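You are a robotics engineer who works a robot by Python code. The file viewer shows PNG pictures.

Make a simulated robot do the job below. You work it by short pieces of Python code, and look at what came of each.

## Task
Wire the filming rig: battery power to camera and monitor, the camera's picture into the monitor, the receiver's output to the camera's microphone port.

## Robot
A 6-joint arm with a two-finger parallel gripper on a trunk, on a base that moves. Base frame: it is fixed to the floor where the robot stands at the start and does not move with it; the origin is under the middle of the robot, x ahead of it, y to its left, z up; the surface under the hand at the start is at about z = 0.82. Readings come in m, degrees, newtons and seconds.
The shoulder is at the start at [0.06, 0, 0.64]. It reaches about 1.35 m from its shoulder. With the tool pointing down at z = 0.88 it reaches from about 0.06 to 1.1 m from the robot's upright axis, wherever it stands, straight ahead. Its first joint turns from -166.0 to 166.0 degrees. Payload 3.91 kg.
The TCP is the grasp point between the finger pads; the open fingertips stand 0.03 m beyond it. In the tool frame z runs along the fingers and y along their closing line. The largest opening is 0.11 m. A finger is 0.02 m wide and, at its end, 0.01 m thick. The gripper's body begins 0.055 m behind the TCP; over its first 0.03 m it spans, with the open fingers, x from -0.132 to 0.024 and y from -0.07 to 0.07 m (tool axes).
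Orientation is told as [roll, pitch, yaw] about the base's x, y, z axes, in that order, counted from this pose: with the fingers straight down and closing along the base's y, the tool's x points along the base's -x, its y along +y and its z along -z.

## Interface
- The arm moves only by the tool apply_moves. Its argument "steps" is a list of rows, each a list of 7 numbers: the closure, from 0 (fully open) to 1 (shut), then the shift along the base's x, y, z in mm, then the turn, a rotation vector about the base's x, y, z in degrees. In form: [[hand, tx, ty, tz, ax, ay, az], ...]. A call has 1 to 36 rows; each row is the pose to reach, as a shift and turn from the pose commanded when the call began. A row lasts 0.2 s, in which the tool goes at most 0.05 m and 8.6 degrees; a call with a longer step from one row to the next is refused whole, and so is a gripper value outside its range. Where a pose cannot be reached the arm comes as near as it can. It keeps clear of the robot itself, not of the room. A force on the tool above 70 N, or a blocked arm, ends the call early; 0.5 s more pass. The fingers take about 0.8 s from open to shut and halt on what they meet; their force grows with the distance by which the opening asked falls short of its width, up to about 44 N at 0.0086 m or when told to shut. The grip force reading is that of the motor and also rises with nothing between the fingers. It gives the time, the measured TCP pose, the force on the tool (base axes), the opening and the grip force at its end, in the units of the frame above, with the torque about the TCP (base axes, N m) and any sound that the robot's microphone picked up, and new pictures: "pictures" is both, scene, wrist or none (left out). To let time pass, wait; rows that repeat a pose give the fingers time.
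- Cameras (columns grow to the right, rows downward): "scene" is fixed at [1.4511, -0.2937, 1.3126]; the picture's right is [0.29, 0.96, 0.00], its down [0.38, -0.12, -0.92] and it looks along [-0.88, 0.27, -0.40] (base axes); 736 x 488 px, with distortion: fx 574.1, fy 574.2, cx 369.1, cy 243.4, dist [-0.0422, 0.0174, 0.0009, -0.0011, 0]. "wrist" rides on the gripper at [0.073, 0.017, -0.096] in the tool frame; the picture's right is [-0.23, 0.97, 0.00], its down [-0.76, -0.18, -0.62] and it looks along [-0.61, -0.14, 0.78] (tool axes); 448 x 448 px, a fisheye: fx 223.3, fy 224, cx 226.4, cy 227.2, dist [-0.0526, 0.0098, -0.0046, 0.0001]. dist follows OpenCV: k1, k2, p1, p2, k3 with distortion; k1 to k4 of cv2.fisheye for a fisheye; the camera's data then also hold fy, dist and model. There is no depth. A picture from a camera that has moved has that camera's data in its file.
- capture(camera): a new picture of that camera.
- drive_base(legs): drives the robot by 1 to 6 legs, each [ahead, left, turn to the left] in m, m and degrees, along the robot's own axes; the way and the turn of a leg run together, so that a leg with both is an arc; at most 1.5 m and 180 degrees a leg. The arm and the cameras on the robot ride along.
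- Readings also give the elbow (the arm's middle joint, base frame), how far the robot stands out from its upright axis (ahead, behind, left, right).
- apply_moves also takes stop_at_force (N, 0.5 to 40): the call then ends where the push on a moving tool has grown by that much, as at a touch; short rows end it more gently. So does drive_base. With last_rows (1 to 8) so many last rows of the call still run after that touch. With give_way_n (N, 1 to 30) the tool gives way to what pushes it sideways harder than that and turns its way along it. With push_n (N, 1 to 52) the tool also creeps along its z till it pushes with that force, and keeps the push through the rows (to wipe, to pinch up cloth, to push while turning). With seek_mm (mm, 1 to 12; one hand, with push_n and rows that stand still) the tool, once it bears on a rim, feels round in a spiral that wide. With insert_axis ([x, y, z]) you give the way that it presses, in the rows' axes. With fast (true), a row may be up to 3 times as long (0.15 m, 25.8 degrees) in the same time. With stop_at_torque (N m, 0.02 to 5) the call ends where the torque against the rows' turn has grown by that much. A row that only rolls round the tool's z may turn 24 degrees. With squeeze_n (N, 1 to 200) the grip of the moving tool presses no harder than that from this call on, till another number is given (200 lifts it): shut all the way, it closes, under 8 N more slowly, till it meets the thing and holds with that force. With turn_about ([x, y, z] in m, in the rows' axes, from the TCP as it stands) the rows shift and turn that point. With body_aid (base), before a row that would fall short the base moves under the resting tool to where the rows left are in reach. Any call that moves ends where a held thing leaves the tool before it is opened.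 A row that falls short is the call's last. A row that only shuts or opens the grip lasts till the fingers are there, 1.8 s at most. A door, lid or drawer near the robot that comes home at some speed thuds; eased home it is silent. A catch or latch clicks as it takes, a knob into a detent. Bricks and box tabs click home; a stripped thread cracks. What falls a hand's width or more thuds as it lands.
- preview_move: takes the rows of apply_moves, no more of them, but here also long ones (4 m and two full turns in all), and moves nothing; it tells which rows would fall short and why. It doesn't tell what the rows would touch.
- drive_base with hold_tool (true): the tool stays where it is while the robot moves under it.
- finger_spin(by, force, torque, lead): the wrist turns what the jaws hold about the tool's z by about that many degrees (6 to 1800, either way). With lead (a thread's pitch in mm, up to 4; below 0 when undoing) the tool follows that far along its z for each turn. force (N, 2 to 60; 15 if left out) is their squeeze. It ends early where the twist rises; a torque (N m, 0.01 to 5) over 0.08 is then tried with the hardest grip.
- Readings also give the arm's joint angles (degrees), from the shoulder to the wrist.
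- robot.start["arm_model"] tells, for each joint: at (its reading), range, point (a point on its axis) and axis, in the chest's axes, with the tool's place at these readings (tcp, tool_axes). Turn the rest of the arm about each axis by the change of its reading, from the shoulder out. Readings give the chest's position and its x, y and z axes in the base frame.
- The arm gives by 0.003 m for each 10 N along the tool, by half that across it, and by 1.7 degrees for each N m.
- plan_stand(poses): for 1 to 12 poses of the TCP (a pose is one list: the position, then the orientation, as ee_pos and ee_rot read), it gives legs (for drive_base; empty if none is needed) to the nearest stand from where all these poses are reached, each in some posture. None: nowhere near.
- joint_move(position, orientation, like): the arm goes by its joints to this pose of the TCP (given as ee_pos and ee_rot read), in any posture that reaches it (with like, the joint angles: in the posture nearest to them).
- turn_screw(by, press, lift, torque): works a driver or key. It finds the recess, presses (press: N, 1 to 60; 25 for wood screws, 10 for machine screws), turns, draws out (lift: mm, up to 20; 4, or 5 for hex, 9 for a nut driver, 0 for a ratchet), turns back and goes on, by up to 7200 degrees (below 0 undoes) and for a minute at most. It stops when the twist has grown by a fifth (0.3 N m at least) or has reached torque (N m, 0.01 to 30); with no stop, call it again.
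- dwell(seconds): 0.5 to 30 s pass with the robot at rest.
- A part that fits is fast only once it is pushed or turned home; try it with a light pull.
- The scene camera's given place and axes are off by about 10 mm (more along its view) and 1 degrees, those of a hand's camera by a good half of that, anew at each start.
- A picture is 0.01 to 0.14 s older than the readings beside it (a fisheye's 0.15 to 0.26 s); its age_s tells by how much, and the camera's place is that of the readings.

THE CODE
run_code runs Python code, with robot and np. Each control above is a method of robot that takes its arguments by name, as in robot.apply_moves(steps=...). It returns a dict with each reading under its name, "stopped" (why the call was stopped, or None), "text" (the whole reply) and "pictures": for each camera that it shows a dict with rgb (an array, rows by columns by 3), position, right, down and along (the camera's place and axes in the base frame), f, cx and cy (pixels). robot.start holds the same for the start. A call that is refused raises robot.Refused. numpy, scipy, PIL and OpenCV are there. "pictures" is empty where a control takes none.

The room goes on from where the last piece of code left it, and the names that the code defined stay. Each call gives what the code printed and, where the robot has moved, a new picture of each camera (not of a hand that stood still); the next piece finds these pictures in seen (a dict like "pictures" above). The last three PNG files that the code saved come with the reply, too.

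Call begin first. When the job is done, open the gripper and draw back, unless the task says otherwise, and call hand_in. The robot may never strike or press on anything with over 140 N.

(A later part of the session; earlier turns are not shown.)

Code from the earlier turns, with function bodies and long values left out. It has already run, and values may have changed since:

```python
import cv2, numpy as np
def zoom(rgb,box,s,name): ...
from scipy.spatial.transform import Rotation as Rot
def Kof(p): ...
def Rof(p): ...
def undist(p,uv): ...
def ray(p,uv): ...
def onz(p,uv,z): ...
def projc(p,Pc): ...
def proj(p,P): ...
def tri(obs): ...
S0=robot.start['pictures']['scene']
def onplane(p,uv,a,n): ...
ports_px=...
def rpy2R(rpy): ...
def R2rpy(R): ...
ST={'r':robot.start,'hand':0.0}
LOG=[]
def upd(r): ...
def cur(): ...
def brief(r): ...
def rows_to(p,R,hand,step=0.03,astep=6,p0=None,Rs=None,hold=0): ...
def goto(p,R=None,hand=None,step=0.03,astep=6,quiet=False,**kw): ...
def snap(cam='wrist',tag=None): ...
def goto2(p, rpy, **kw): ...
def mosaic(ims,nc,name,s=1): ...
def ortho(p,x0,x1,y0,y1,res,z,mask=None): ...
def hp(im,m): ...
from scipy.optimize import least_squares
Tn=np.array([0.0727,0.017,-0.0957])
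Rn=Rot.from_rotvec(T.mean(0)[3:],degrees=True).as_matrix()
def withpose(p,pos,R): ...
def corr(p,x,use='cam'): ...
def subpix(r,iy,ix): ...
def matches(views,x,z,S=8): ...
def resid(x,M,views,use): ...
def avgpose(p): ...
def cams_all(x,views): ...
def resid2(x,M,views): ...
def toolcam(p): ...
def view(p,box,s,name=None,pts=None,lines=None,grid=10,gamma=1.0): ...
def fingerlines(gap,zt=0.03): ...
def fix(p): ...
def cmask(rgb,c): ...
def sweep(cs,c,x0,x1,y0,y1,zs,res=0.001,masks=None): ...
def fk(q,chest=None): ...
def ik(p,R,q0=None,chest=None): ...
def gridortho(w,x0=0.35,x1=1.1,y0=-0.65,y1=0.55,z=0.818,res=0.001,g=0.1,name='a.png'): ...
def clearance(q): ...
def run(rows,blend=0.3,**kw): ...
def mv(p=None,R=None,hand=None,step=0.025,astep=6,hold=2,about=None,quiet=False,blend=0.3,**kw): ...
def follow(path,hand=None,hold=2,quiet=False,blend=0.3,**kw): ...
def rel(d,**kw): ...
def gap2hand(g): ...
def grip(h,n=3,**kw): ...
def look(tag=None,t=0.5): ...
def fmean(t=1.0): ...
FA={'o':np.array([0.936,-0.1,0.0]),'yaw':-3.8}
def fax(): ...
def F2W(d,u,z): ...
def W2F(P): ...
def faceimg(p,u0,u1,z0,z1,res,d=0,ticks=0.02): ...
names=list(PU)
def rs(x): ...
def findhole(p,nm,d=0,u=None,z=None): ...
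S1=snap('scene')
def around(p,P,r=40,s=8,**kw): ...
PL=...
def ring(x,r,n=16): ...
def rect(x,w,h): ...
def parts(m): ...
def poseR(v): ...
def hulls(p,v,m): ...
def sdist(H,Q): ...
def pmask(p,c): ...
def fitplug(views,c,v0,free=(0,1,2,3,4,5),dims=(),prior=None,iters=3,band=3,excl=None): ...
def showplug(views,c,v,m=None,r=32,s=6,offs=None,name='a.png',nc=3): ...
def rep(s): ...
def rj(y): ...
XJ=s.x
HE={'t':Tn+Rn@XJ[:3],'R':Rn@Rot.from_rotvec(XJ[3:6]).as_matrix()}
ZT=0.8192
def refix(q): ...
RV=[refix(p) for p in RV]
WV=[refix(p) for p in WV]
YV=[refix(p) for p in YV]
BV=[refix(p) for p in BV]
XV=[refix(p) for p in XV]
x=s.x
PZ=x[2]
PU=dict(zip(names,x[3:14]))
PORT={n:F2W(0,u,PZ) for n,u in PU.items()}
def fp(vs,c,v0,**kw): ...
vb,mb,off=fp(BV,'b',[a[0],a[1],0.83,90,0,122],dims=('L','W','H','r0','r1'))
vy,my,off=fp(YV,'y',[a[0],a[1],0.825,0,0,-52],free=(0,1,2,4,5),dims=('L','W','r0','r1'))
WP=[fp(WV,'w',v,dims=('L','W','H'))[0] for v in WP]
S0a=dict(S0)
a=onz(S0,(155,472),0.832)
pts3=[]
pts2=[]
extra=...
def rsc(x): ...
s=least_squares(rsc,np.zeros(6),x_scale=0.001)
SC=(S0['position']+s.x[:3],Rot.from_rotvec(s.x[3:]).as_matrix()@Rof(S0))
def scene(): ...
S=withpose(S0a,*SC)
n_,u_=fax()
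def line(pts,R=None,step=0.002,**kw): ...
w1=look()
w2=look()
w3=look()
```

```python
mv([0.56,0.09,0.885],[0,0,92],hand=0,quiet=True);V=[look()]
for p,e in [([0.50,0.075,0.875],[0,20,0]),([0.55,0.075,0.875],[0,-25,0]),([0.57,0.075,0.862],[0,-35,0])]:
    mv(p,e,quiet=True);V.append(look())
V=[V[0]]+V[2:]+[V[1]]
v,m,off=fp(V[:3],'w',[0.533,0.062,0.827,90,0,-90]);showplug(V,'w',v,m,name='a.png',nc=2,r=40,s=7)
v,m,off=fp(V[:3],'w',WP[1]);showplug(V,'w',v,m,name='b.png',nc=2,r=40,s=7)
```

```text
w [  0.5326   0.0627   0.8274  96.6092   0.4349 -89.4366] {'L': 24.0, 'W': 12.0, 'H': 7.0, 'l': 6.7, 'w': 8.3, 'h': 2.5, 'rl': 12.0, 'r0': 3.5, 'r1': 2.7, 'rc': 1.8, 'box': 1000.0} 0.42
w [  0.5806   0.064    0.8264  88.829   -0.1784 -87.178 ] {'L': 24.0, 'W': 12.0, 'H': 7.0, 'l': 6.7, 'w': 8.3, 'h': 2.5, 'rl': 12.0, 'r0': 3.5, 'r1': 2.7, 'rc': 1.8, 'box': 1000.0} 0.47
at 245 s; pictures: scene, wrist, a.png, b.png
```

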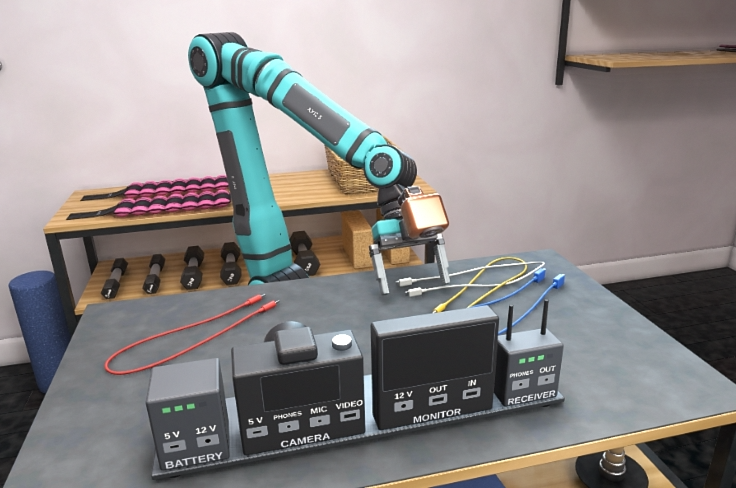

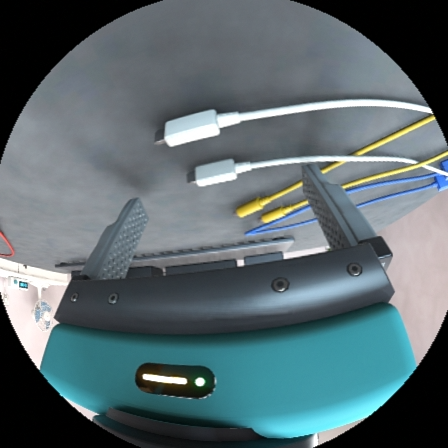

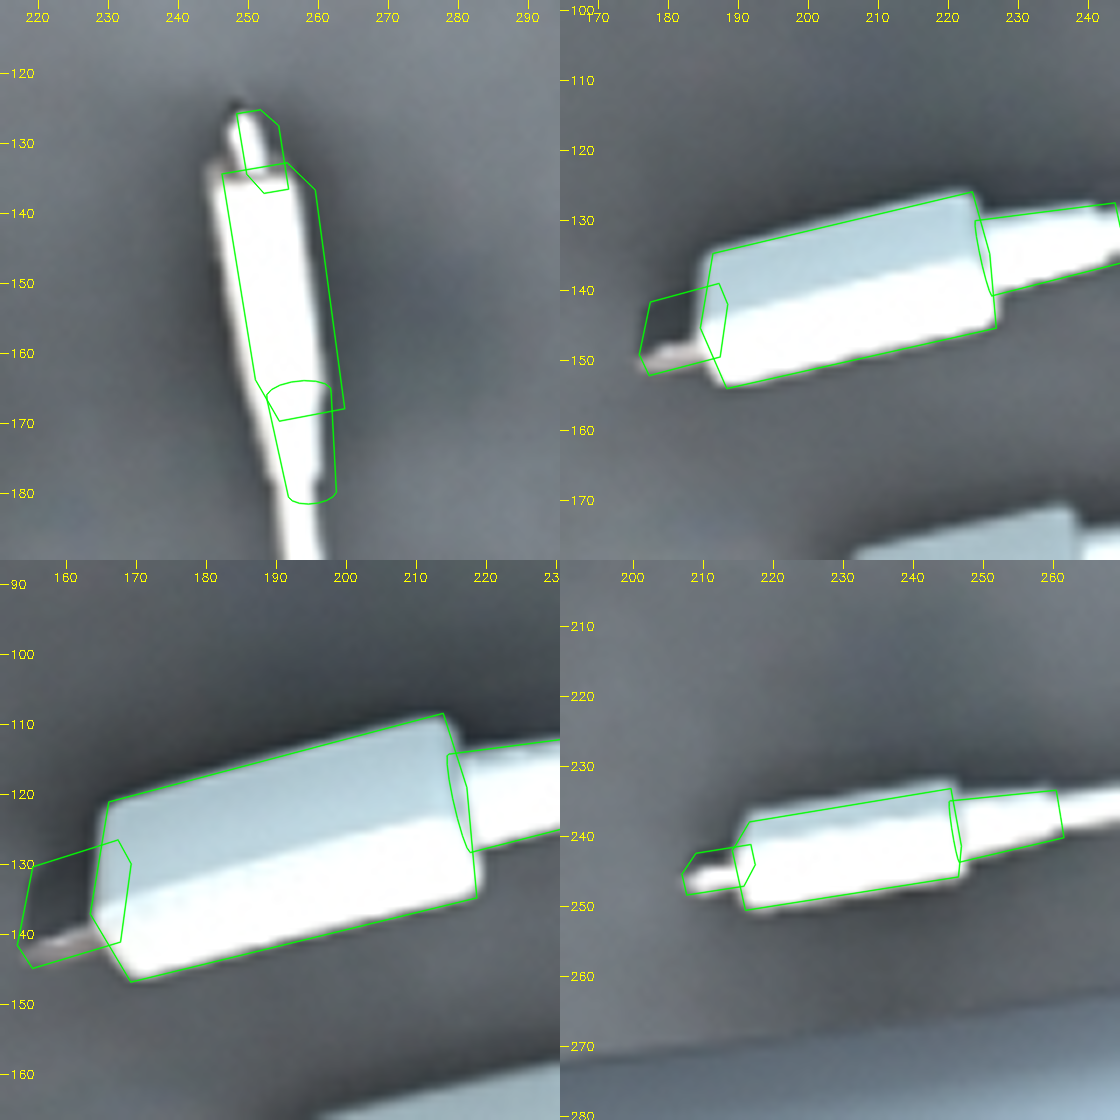

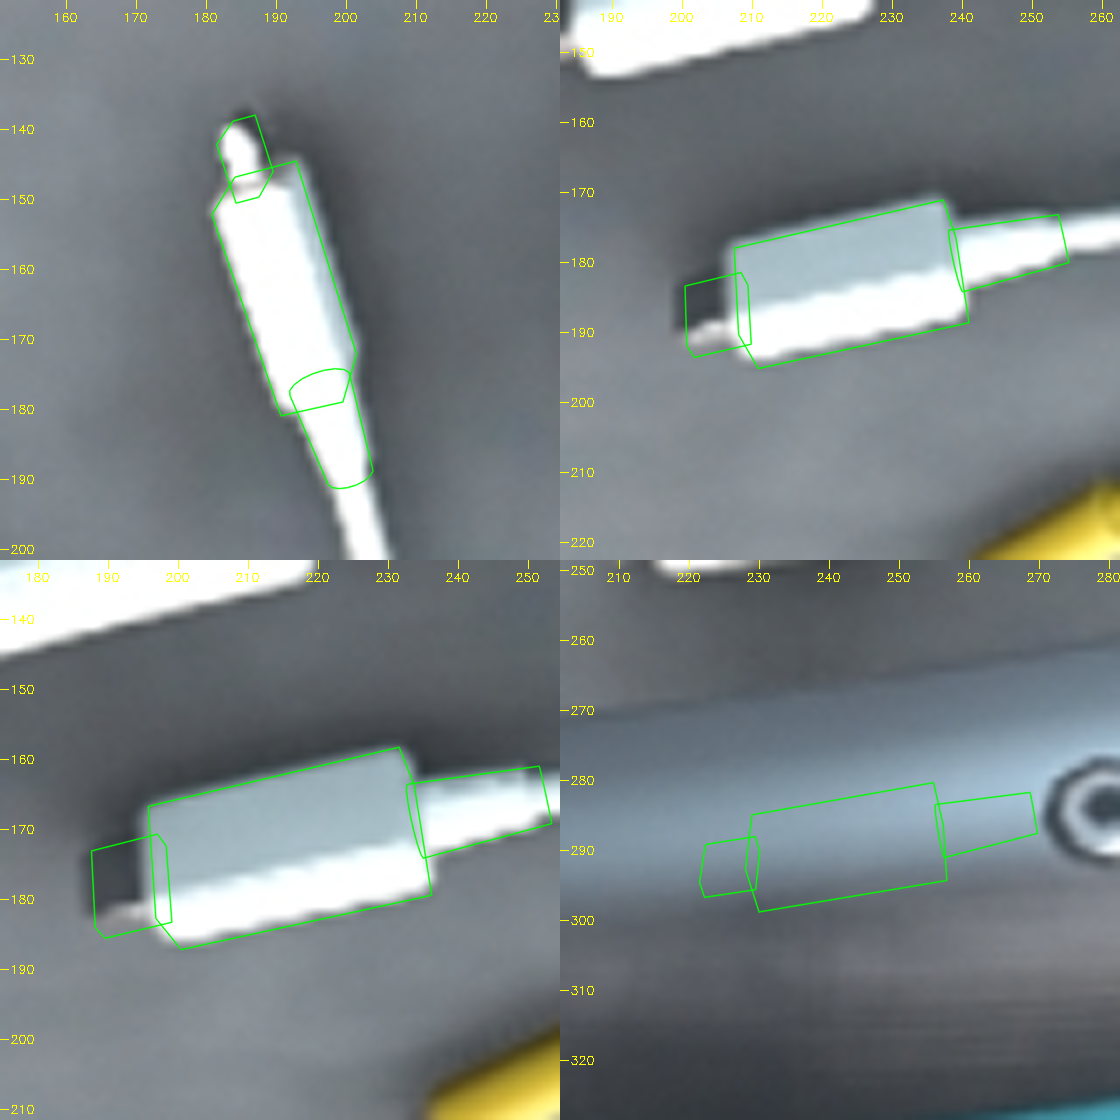

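```python
def toolR(yawp,tilt,roll=0):
    """plug direction yaw (deg), fingers tilted toward the pin by tilt, then rolled about the plug axis"""
    a=np.radians(yawp);d=np.array([np.cos(a),np.sin(a),0])
    yw=(yawp%360)-180
    return Rot.from_rotvec(d*roll,degrees=True).as_matrix()@rpy2R([0,tilt,yw])
# hand hull points (tool frame) for clearance checks
def boxpts(x0,x1,y0,y1,z0,z1,n=5):
    g=np.array(np.meshgrid(np.linspace(x0,x1,n),np.linspace(y0,y1,n),np.linspace(z0,z1,n))).reshape(3,-1).T;return g
HAND=np.r_[boxpts(-0.028,0.025,-0.07,0.07,-0.105,-0.055,7),boxpts(-0.133,-0.085,-0.036,0.036,-0.125,-0.055),boxpts(0.058,0.095,0.004,0.04,-0.122,-0.086,3),boxpts(-0.045,0.045,-0.045,0.045,-0.25,-0.105)]
RIGB=[(-0.065,0,-0.271,-0.191,0.931),(-0.055,0,-0.177,-0.027,0.946),(-0.05,0,-0.126,-0.079,0.968),(-0.035,0,-0.066,-0.036,0.956),(-0.125,-0.05,-0.137,-0.068,0.935),(-0.032,0,-0.011,0.142,0.971),(-0.045,0,0.157,0.237,0.916),(-0.034,-0.02,0.163,0.175,0.972),(-0.034,-0.02,0.212,0.224,0.972),(-0.125,0.006,-0.283,0.25,0.834),(-0.49,0.072,-0.447,0.505,ZT)]
def envdist(P):
    f=W2F(P);o=[]
    for d0,d1,u0,u1,z1 in RIGB:
        e=np.stack([np.maximum(d0-f[:,0],f[:,0]-d1),np.maximum(u0-f[:,1],f[:,1]-u1),f[:,2]-z1],1)
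        o.append((np.linalg.norm(np.maximum(e,0),axis=1)+np.minimum(e.max(1),0)).min())
    return np.array(o)
def handclear(P,R): return envdist(P+HAND@R.T).min()
for roll in(-60,-45,-30,0,30,45,60):
    R=toolR(-89.5,5,roll);P=np.array([0.533,0.075,0.833])-R@[0,0,0.028];q,e=ik(P,R);print(roll,R[:,2],q,round(e,2),round(handclear(P,R),4),round(clearance(q),3))
```

```text
-60 [-0.8619 -0.0947 -0.4981] [-23.3403  10.574    0.     113.2428  12.7314 115.146  -74.9817] 0.0 -0.0067 0.25
-45 [-0.7036 -0.0933 -0.7044] [-24.4851   5.3282   0.     114.2286   9.6391 104.7601 -73.2489] 0.0 0.021 0.27
-30 [-0.4973 -0.0915 -0.8627] [-26.1934  -0.2607   0.     116.4292   6.0813  93.6948 -70.6887] 0.0 0.0483 0.288
0 [ 0.0008 -0.0872 -0.9962] [-31.7116 -11.622    0.     123.9983  -4.6517  70.036  -60.9135] 0.0 0.0849 0.318
30 [ 0.4988 -0.0828 -0.8627] [-40.4781 -21.0226   0.     134.5989 -29.1439  48.223  -36.3019] 0.0 0.051 0.333
45 [ 0.7051 -0.081  -0.7044] [-45.6835 -23.7742   0.     140.4679 -51.6809  42.4943 -13.458 ] 0.0 0.0303 0.334
60 [ 0.8635 -0.0796 -0.4981] [-50.5795 -24.3583   0.     146.3239 -78.3006  44.217   13.643 ] 0.0 0.0159 0.333
at 245 s; pictures: none, as the robot has not moved
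```

```python
def rollpath(piv,axis,ang,lift=0,n=None):
    p0,Rs=ST['cmd'];n=n or int(np.ceil(abs(ang)/4));path=[]
    for i in range(1,n+1):
        Q=Rot.from_rotvec(np.array(axis)*ang*i/n,degrees=True).as_matrix();path.append((piv+Q@(p0-piv)+[0,0,lift*i/n],Q@Rs))
    return path
mv([0.55,0.075,0.90],[0,0,0],quiet=True)
R=toolR(-89.5,0);c=np.array([0.5330,0.0747,ZT+0.0075])
mv(c+[0,0,0.055],R,hand=gap2hand(0.02),quiet=True,hold=3);w0=look()
mv(c+[0,0,0.03],step=0.006,blend=0)
grip(1.0,n=5,squeeze_n=12);w1=look()
mosaic([view(p,(160,110,290,240),5) for p in(w0,w1)],2,'a.png')
```

```text
t 252.9 pos [0.5339, 0.0749, 0.8562] rot [0.1, -0.2, 90.4] F [-0.3, 0.6, -0.1] gap 0.0196 0.0 q [-29.6, -12.9, 0.0, 125.2, 0.2, 67.6, -64.7]  
t 254.9 pos [0.533, 0.0734, 0.8566] rot [0.1, -0.1, 90.4] F [0.3, 0.1, -0.9] gap 0.0073 9.2 q [-29.6, -12.8, 0.0, 125.2, 0.2, 67.6, -64.7]
at 255 s; pictures: scene, wrist, a.png
```

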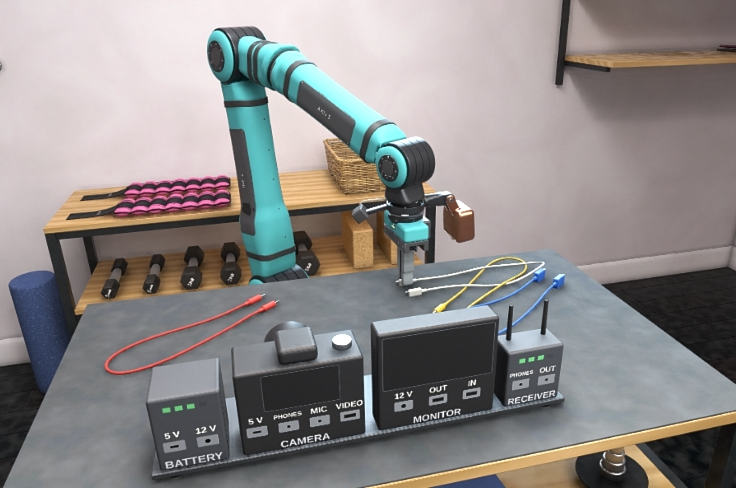

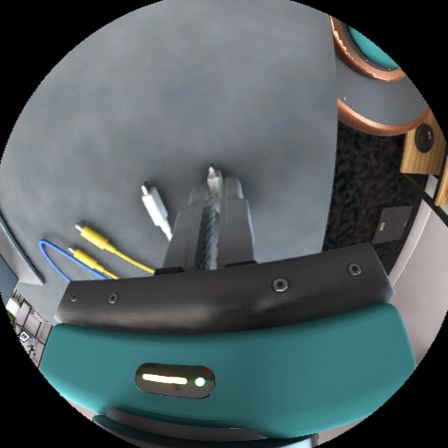

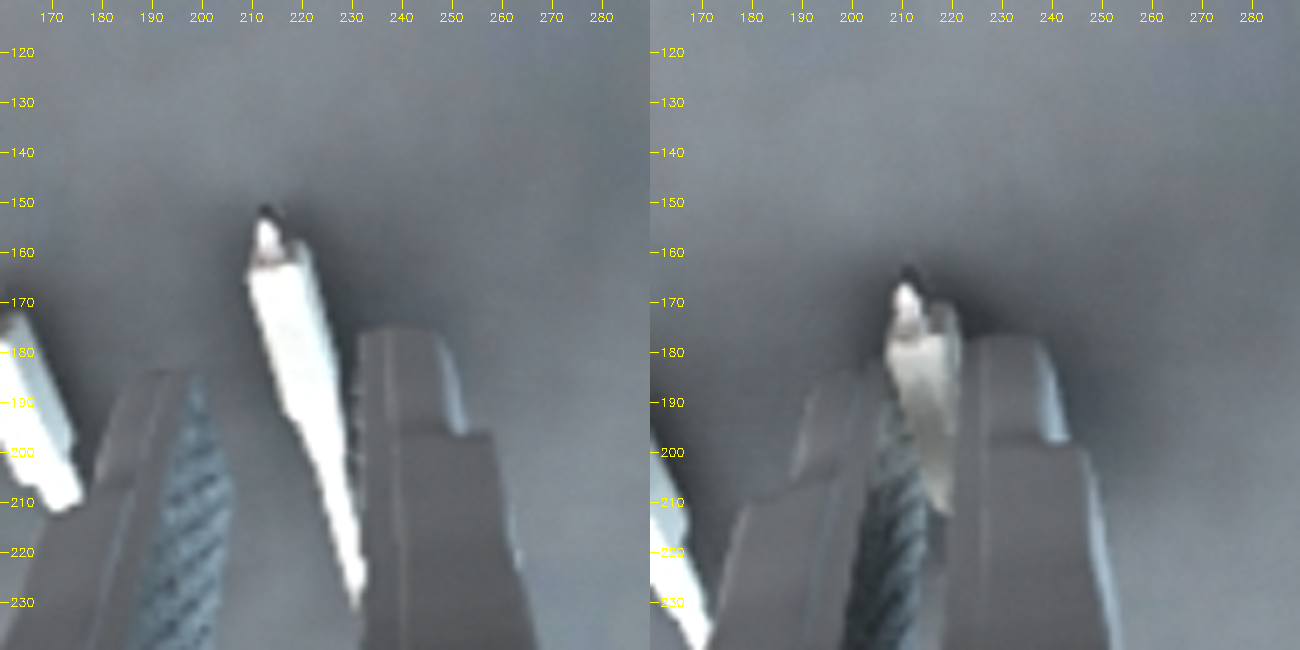

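```python
d=np.array([0.0087,-1,0]);piv=np.array([0.533-0.0036,0.0747,ZT])
rel([0,0,0.0015],blend=0,quiet=True)
follow(rollpath(piv+[0,0,0.0015],d,42,lift=0.0015),blend=0);w0=look()
grip(gap2hand(0.011),n=5);w1=look()
rel([-0.012,0,0.0],step=0.002,blend=0);w2=look()
rel([-0.012,0,0.025],step=0.006,blend=0);w3=look()
mosaic([view(p,(140,110,290,240),4) for p in(w0,w1,w2,w3)],2,'a.png')
```

```text
t 258.8 pos [0.5067, 0.0764, 0.8521] rot [-41.7, 0.1, 90.4] F [-1.0, -0.5, 0.3] gap 0.0073 9.1 q [-43.4, -25.6, 0.0, 140.6, -42.8, 38.5, -22.9]  
t 260.5 pos [0.5059, 0.0749, 0.8528] rot [-42.1, -0.1, 90.5] F [1.4, 0.1, 4.9] gap 0.0109 0.1 q [-43.4, -25.8, 0.0, 140.6, -43.0, 38.3, -22.8]  
t 262.9 pos [0.495, 0.0744, 0.853] rot [-42.3, -0.1, 90.6] F [4.2, 1.8, 3.3] gap 0.0108 0.1 q [-44.5, -26.9, 0.0, 141.3, -43.1, 39.3, -22.1]  
t 264.9 pos [0.481, 0.0741, 0.8782] rot [-41.8, -0.1, 90.6] F [0.6, 0.0, -0.2] gap 0.0113 0.1 q [-46.4, -29.2, 0.0, 139.7, -40.6, 43.5, -24.2]
at 265 s; pictures: scene, wrist, a.png
```

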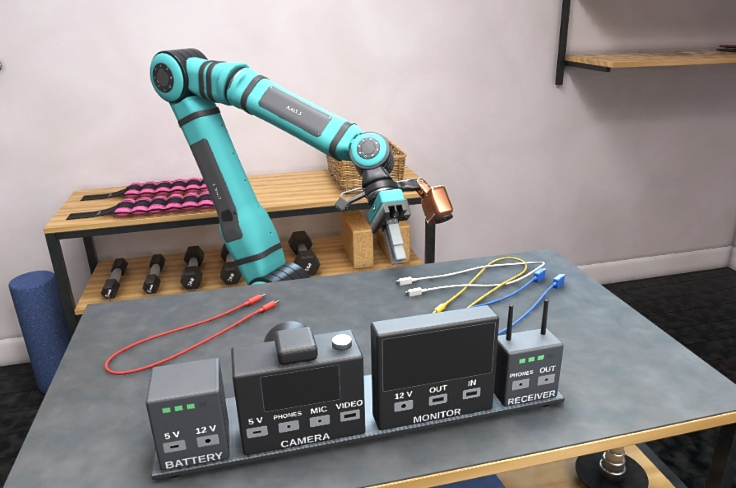

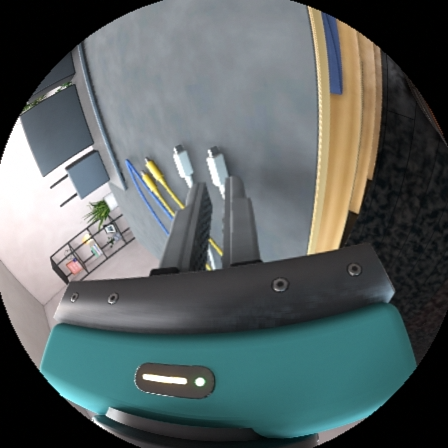

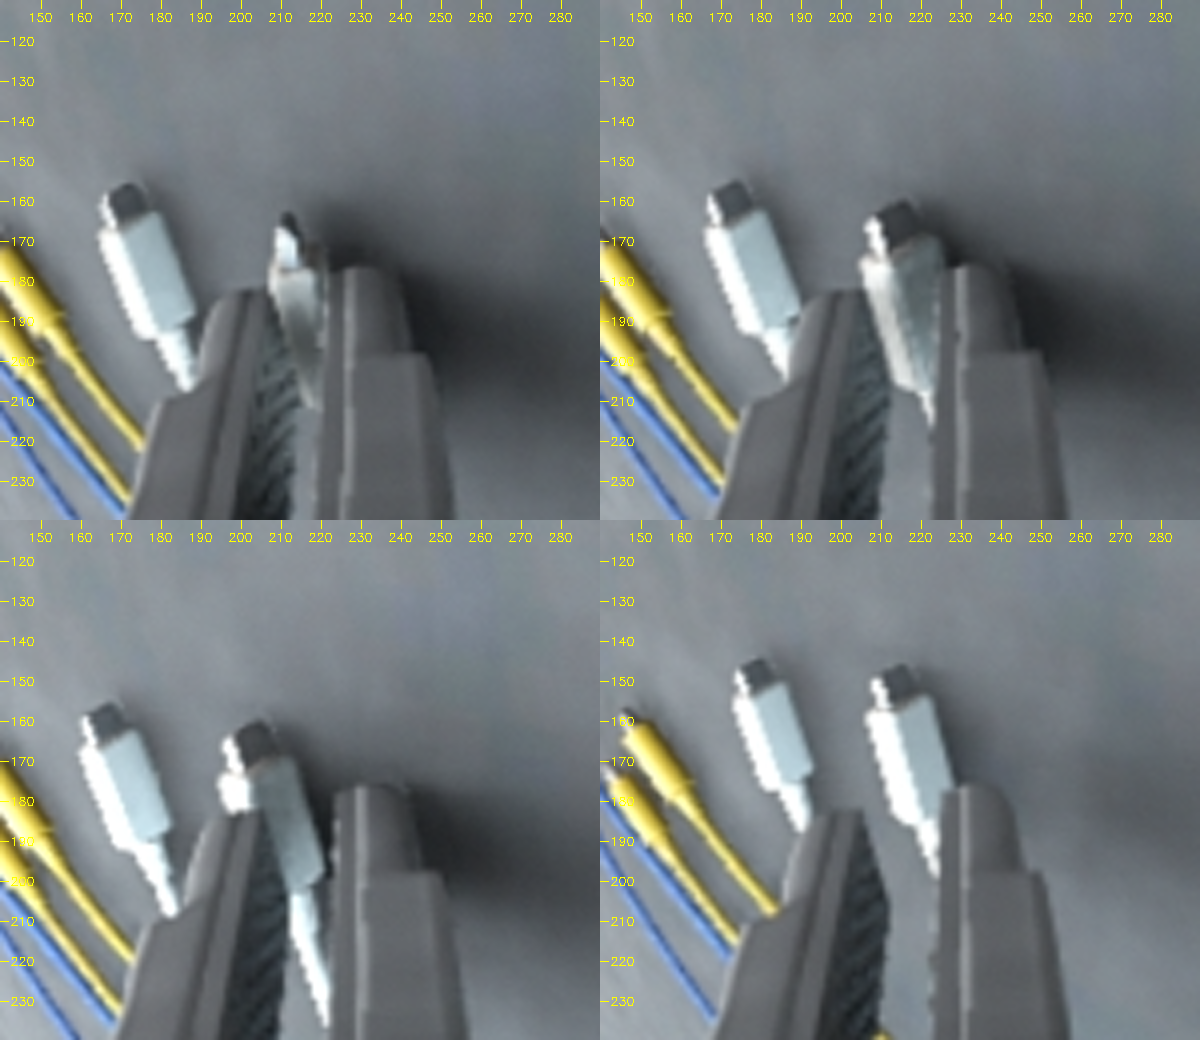

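```python
mv([0.53,0.08,0.885],toolR(-89.5,10),hand=gap2hand(0.03),quiet=True);w=look()
def fit1(w,c,v0,name='a.png',free=(0,1,5),**kw):
    v,m,e,off=fitplug([w],c,v0,free=free,**kw);print(c,v,round(e,2))
    if name: showplug([w],c,v,m,name=name,r=40,s=8)
    return v
v=fit1(w,'w',[0.527,0.0627,0.8256,90,0,-89.5])
```

```text
w [  0.5306   0.064    0.8256  90.       0.     -88.5522] 0.27
at 268 s; pictures: scene, wrist, a.png
```

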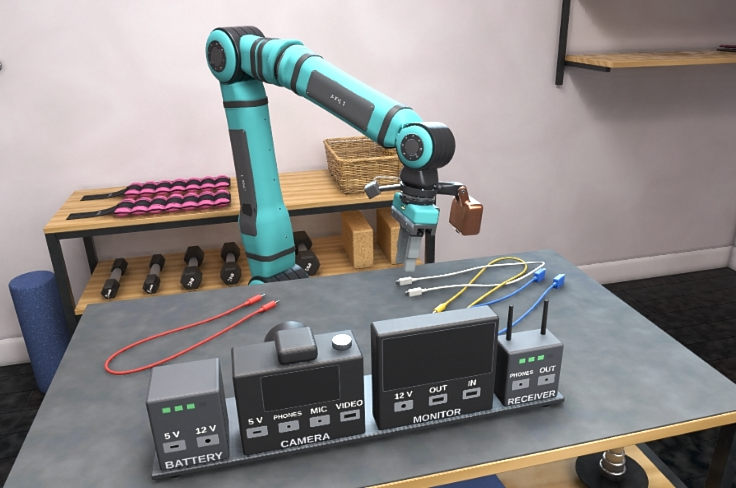

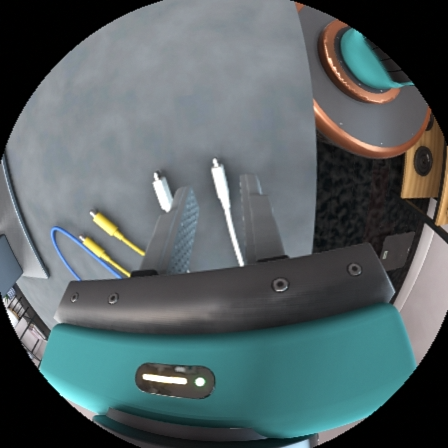

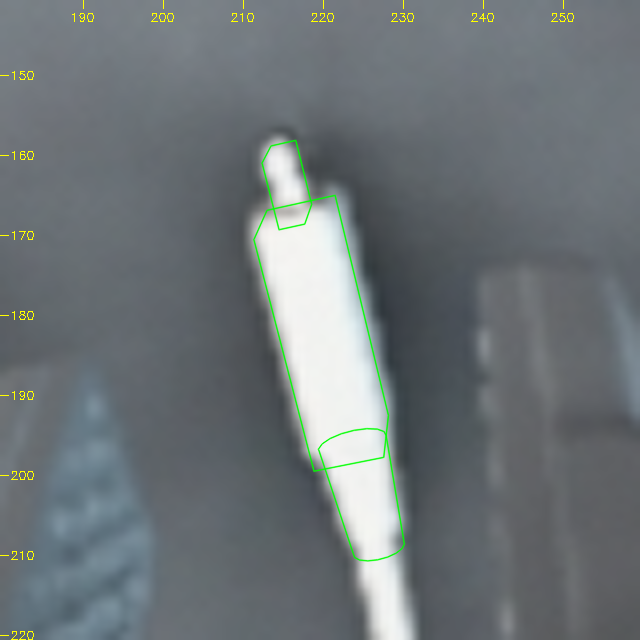

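```python
def grasp_pose(v,tilt,back=0.013,clr=0.001,zt=None):
    R=toolR(v[5],tilt);a=np.radians(v[5]);d=np.array([np.cos(a),np.sin(a),0])
    tip=np.array(v[:3])-d*back;tip[2]=(ZT if zt is None else zt)+clr+0.01*abs(np.sin(np.radians(tilt)))
    return tip-R@[0,0,0.03],R
P,R=grasp_pose(v,5)
mv(P+[0,0,0.015],R,hand=gap2hand(0.02),quiet=True);mv(P,R,step=0.004,blend=0,quiet=True)
grip(1.0,n=5,squeeze_n=25)
rel([0,0,0.10],step=0.015);s0=scene();w0=look()
p0,Rs=ST['cmd'];piv=p0+Rs@[0,0,0.024];d=np.array([np.cos(np.radians(v[5])),np.sin(np.radians(v[5])),0])
for ang in(90,-90):
    P_,R_=rollpath(piv,d,ang)[-1];print(ang,ik(P_+[0.1,0,0],R_),handclear(P_,R_))
view(s0,(370,190,590,330),6,'a.png',grid=20);
```

```text
t 272.1 pos [0.5314, 0.0807, 0.8512] rot [0.2, 5.2, 91.7] F [0.5, 0.4, -0.2] gap 0.0068 35.7 q [-32.5, -11.6, 0.0, 124.9, -4.8, 69.2, -61.1]  
t 274.0 pos [0.5321, 0.0799, 0.9525] rot [0.2, 5.2, 91.7] F [-0.8, -0.6, -0.3] gap 0.0072 24.3 q [-32.4, -13.9, 0.0, 116.0, -4.5, 80.4, -62.2]  
90 (array([ -41.8738,  -16.8138,    0.    ,  143.7915, -123.9486,   53.2764,   48.4669]), np.float64(1.219291603734794e-10)) 0.03835043213109113
-90 (array([-20.7379,  21.8318,   0.    ,  99.5294,  19.5224, 147.2089, -73.5454]), np.float64(1.2594414893468925e-12)) 0.03816111390268173
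at 275 s; pictures: scene, wrist, a.png
```

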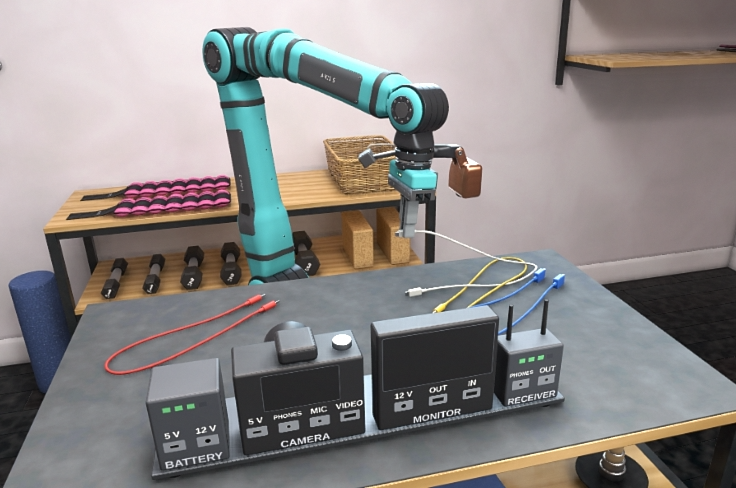

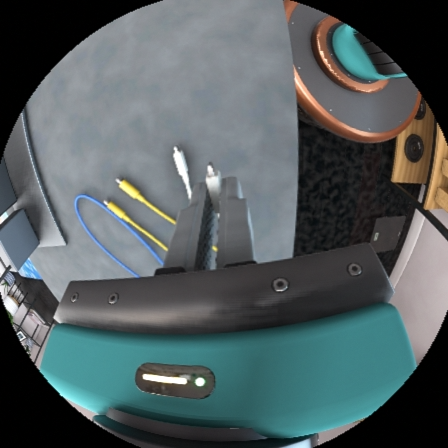

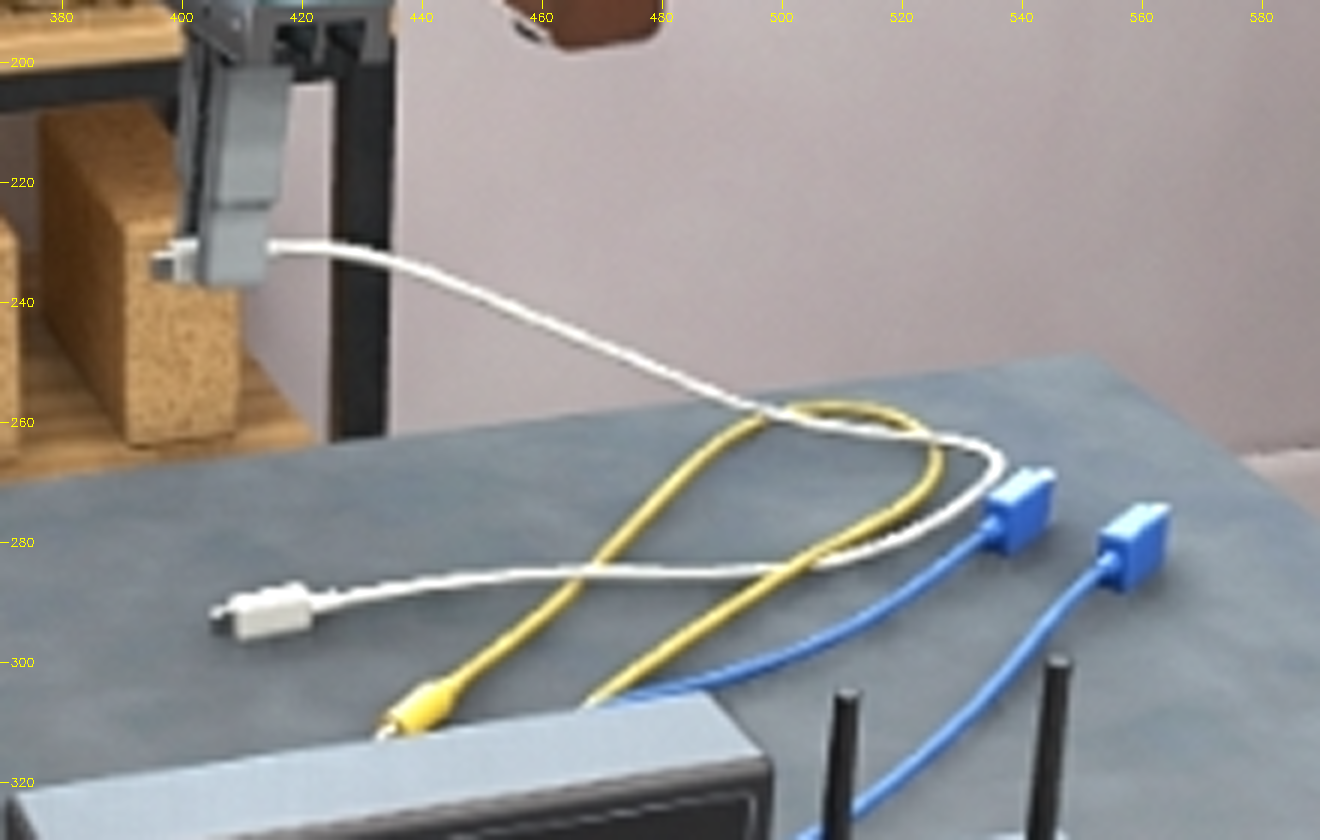

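```python
ims=[]
for p in([0.58,-0.0,0.93],[0.62,-0.08,0.92],[0.65,-0.16,0.92]):
    mv(p,step=0.012,quiet=True);upd(robot.dwell(seconds=0.5));ims.append(view(scene(),(250,220,590,330),4,grid=0))
mosaic(ims,1,'a.png');brief(ST['r'])
```

```text
t 282.5 pos [0.648, -0.1603, 0.9216] rot [0.2, 5.2, 91.7] F [-0.1, 1.2, -0.5] gap 0.0072 23.6 q [-0.9, -7.2, 0.0, 113.4, -5.3, 73.5, -93.1]
at 283 s; pictures: scene, wrist, a.png
```

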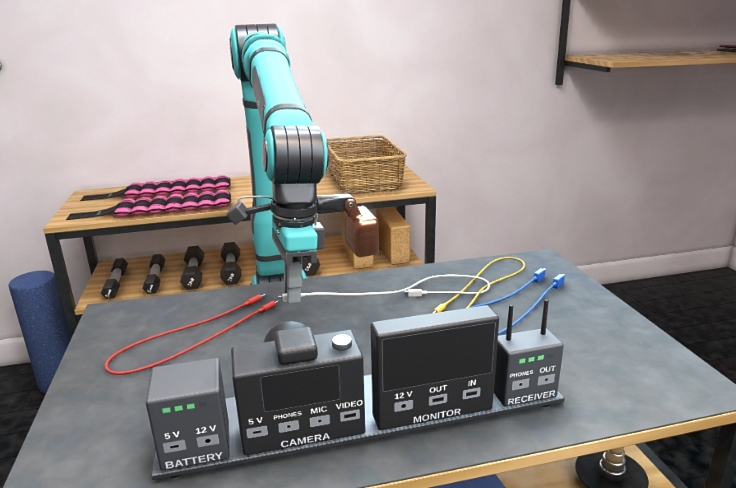

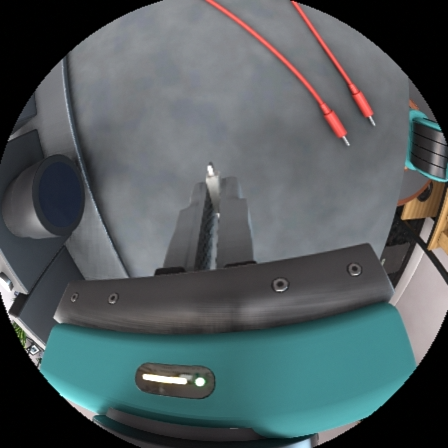

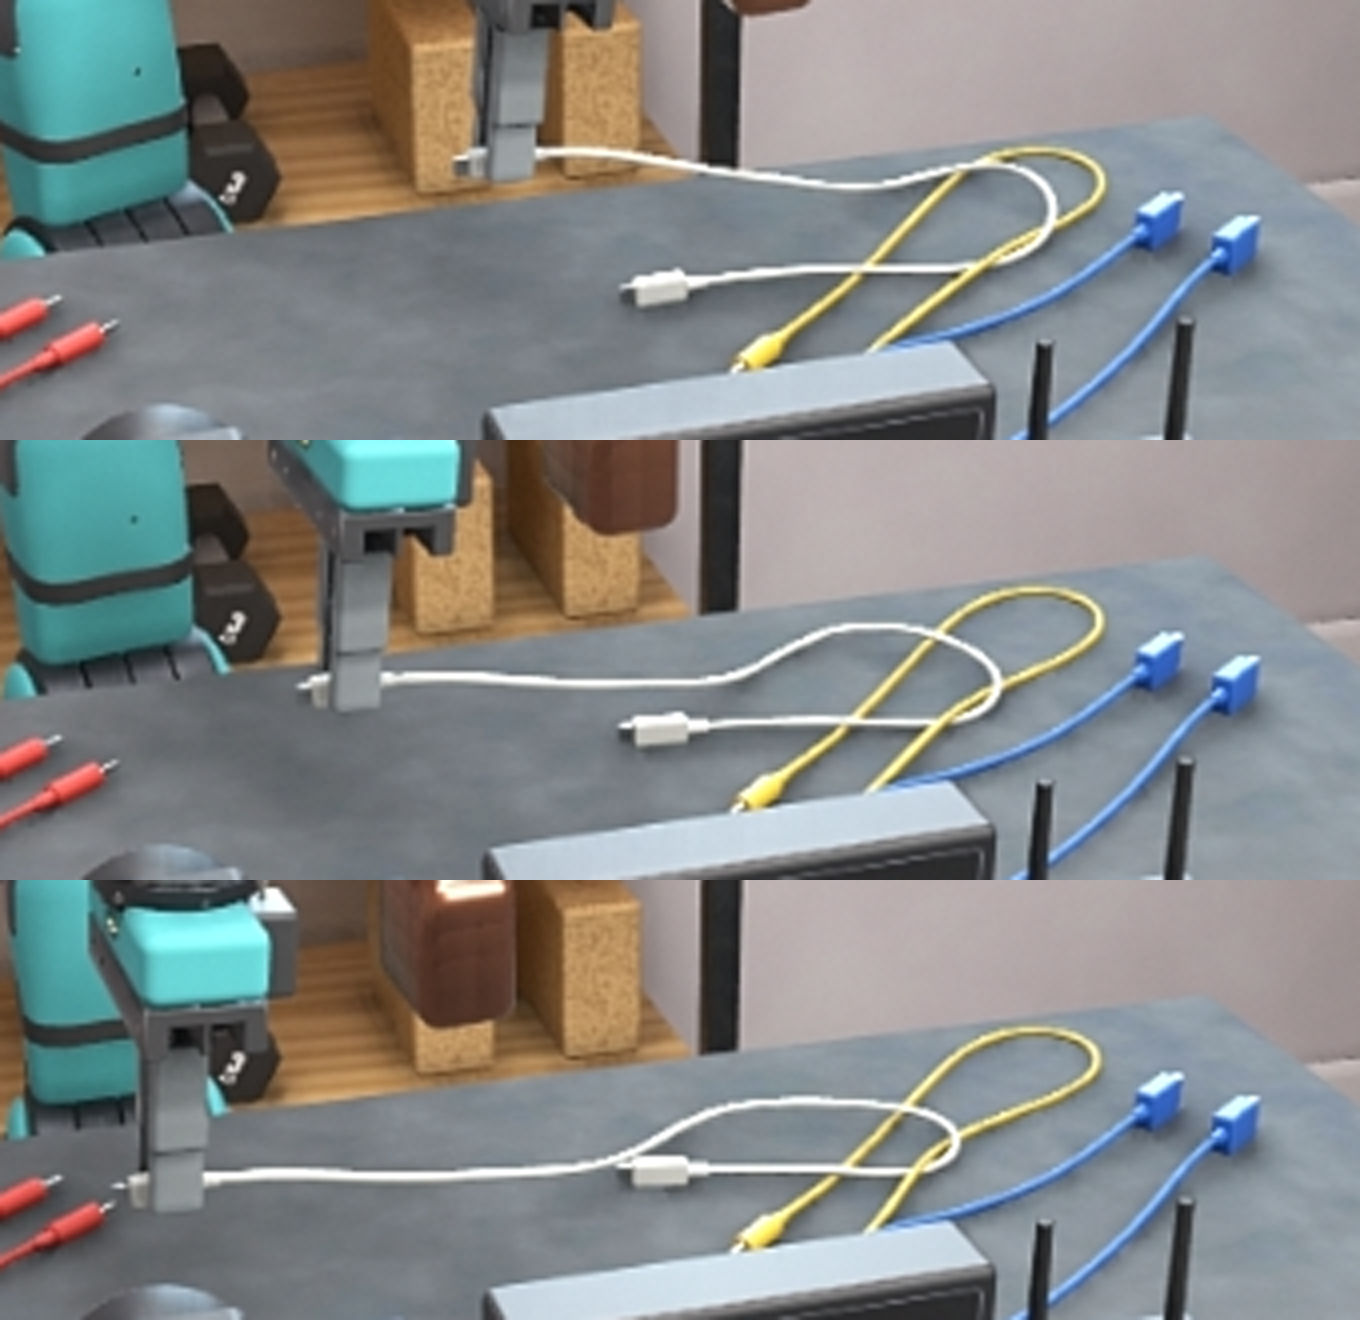

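```python
ims=[]
for p in([0.60,-0.22,0.94],[0.58,-0.30,0.94],[0.58,-0.38,0.94]):
    mv(p,step=0.012,quiet=True);upd(robot.dwell(seconds=0.5));ims.append(view(scene(),(150,230,590,330),3,grid=0))
mosaic(ims,1,'a.png');brief(ST['r'])
```

```text
t 290.3 pos [0.5799, -0.3808, 0.9404] rot [0.2, 5.2, 91.7] F [0.7, -0.3, -0.1] gap 0.0072 24.3 q [25.2, -8.2, 0.0, 112.2, -4.6, 73.5, -119.4]
at 290 s; pictures: scene, wrist, a.png
```

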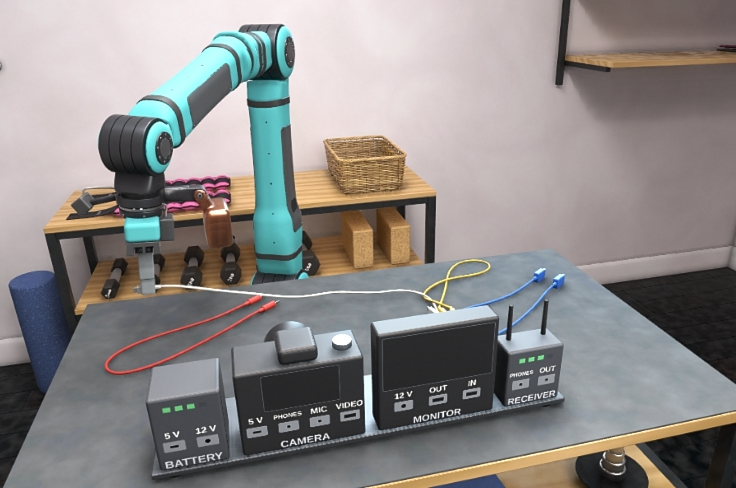

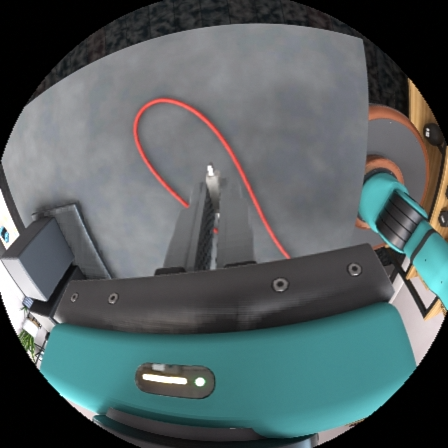

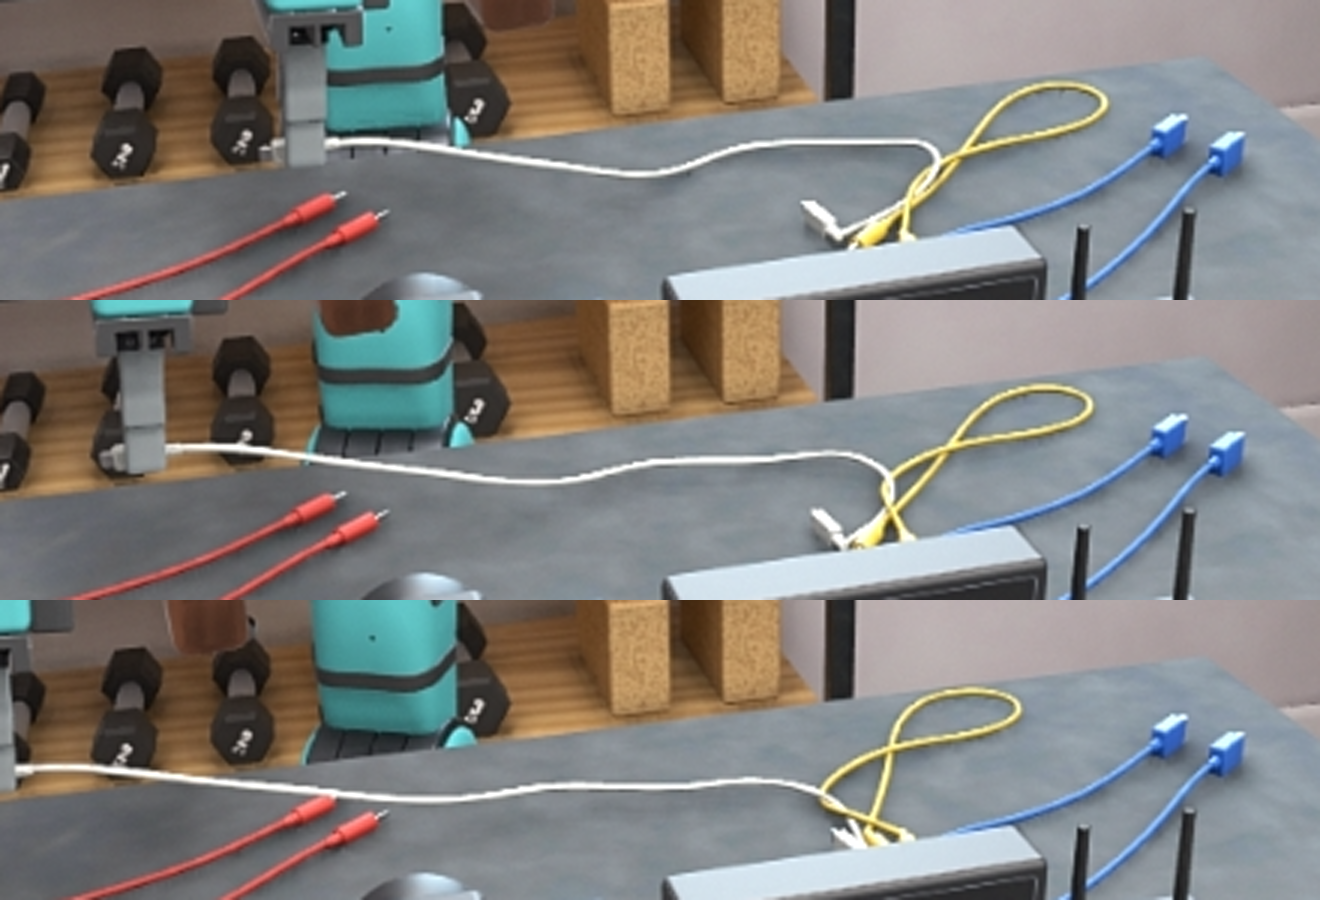

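```python
ss=[p for p in LOG if p['cam']=='scene'][-4:]
mosaic([view(p,(395,255,500,325),7,grid=0) for p in ss],2,'a.png')
```

```text
at 290 s; pictures: a.png
```

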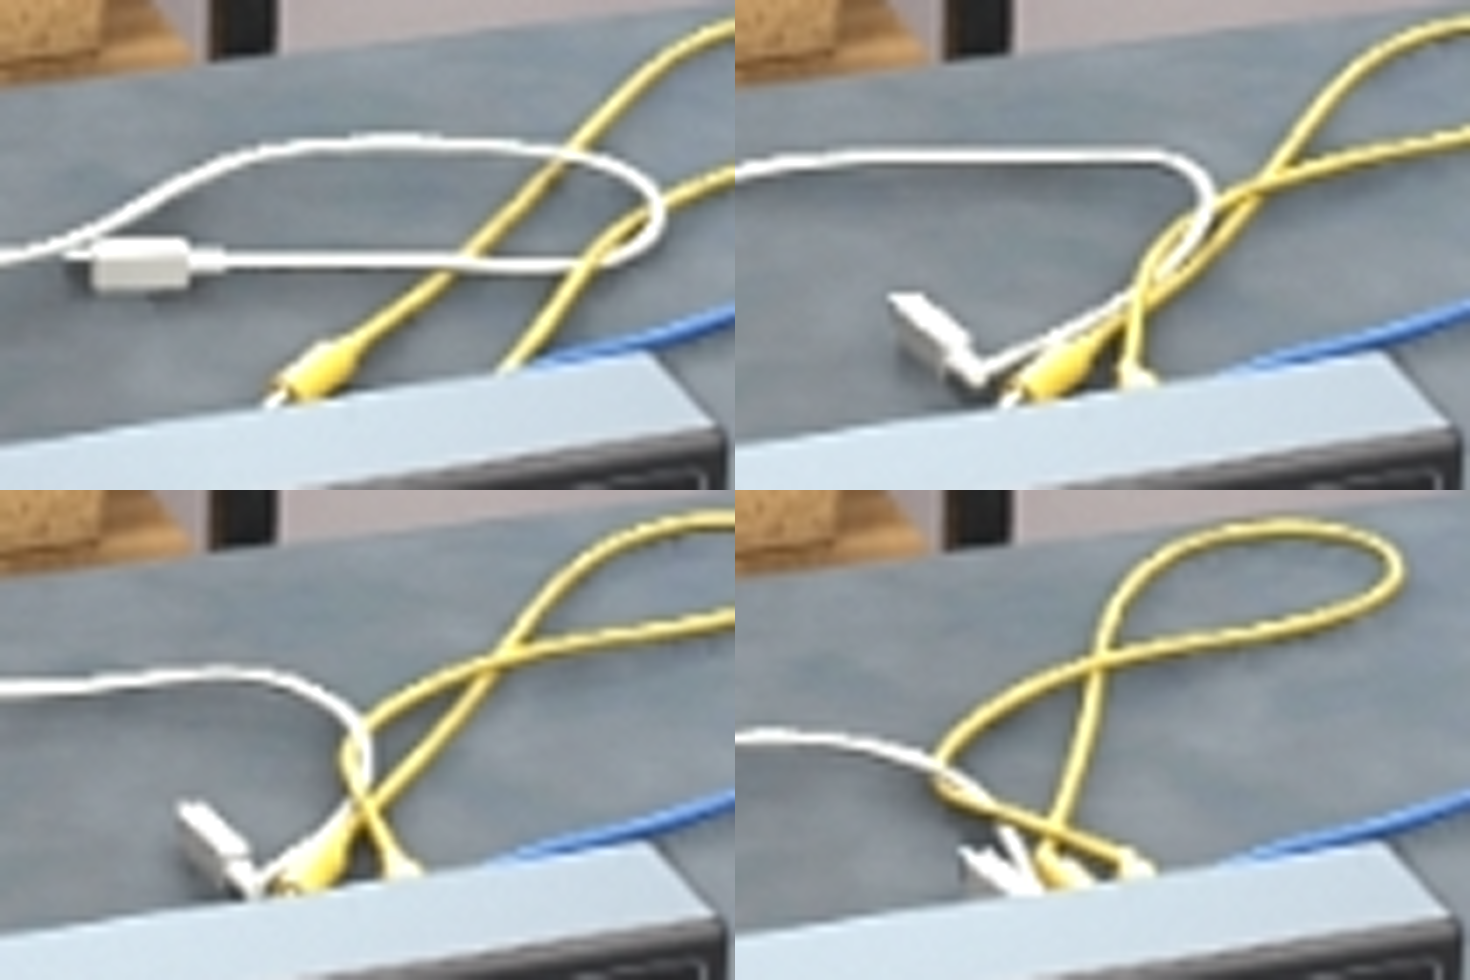

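```python
ims=[]
for p in([0.61,-0.43,0.94],[0.64,-0.48,0.94],[0.66,-0.53,0.94]):
    mv(p,step=0.01,quiet=True);upd(robot.dwell(seconds=0.5));ims.append(view(scene(),(330,245,510,325),7,grid=0))
mosaic(ims,1,'a.png',0.8);brief(ST['r'])
```

```text
t 297.6 pos [0.6594, -0.5298, 0.9407] rot [0.2, 5.1, 91.7] F [0.0, -0.3, -0.7] gap 0.0072 23.7 q [33.4, 5.9, 0.0, 96.9, -4.2, 74.0, -127.7]
at 298 s; pictures: scene, wrist, a.png
```

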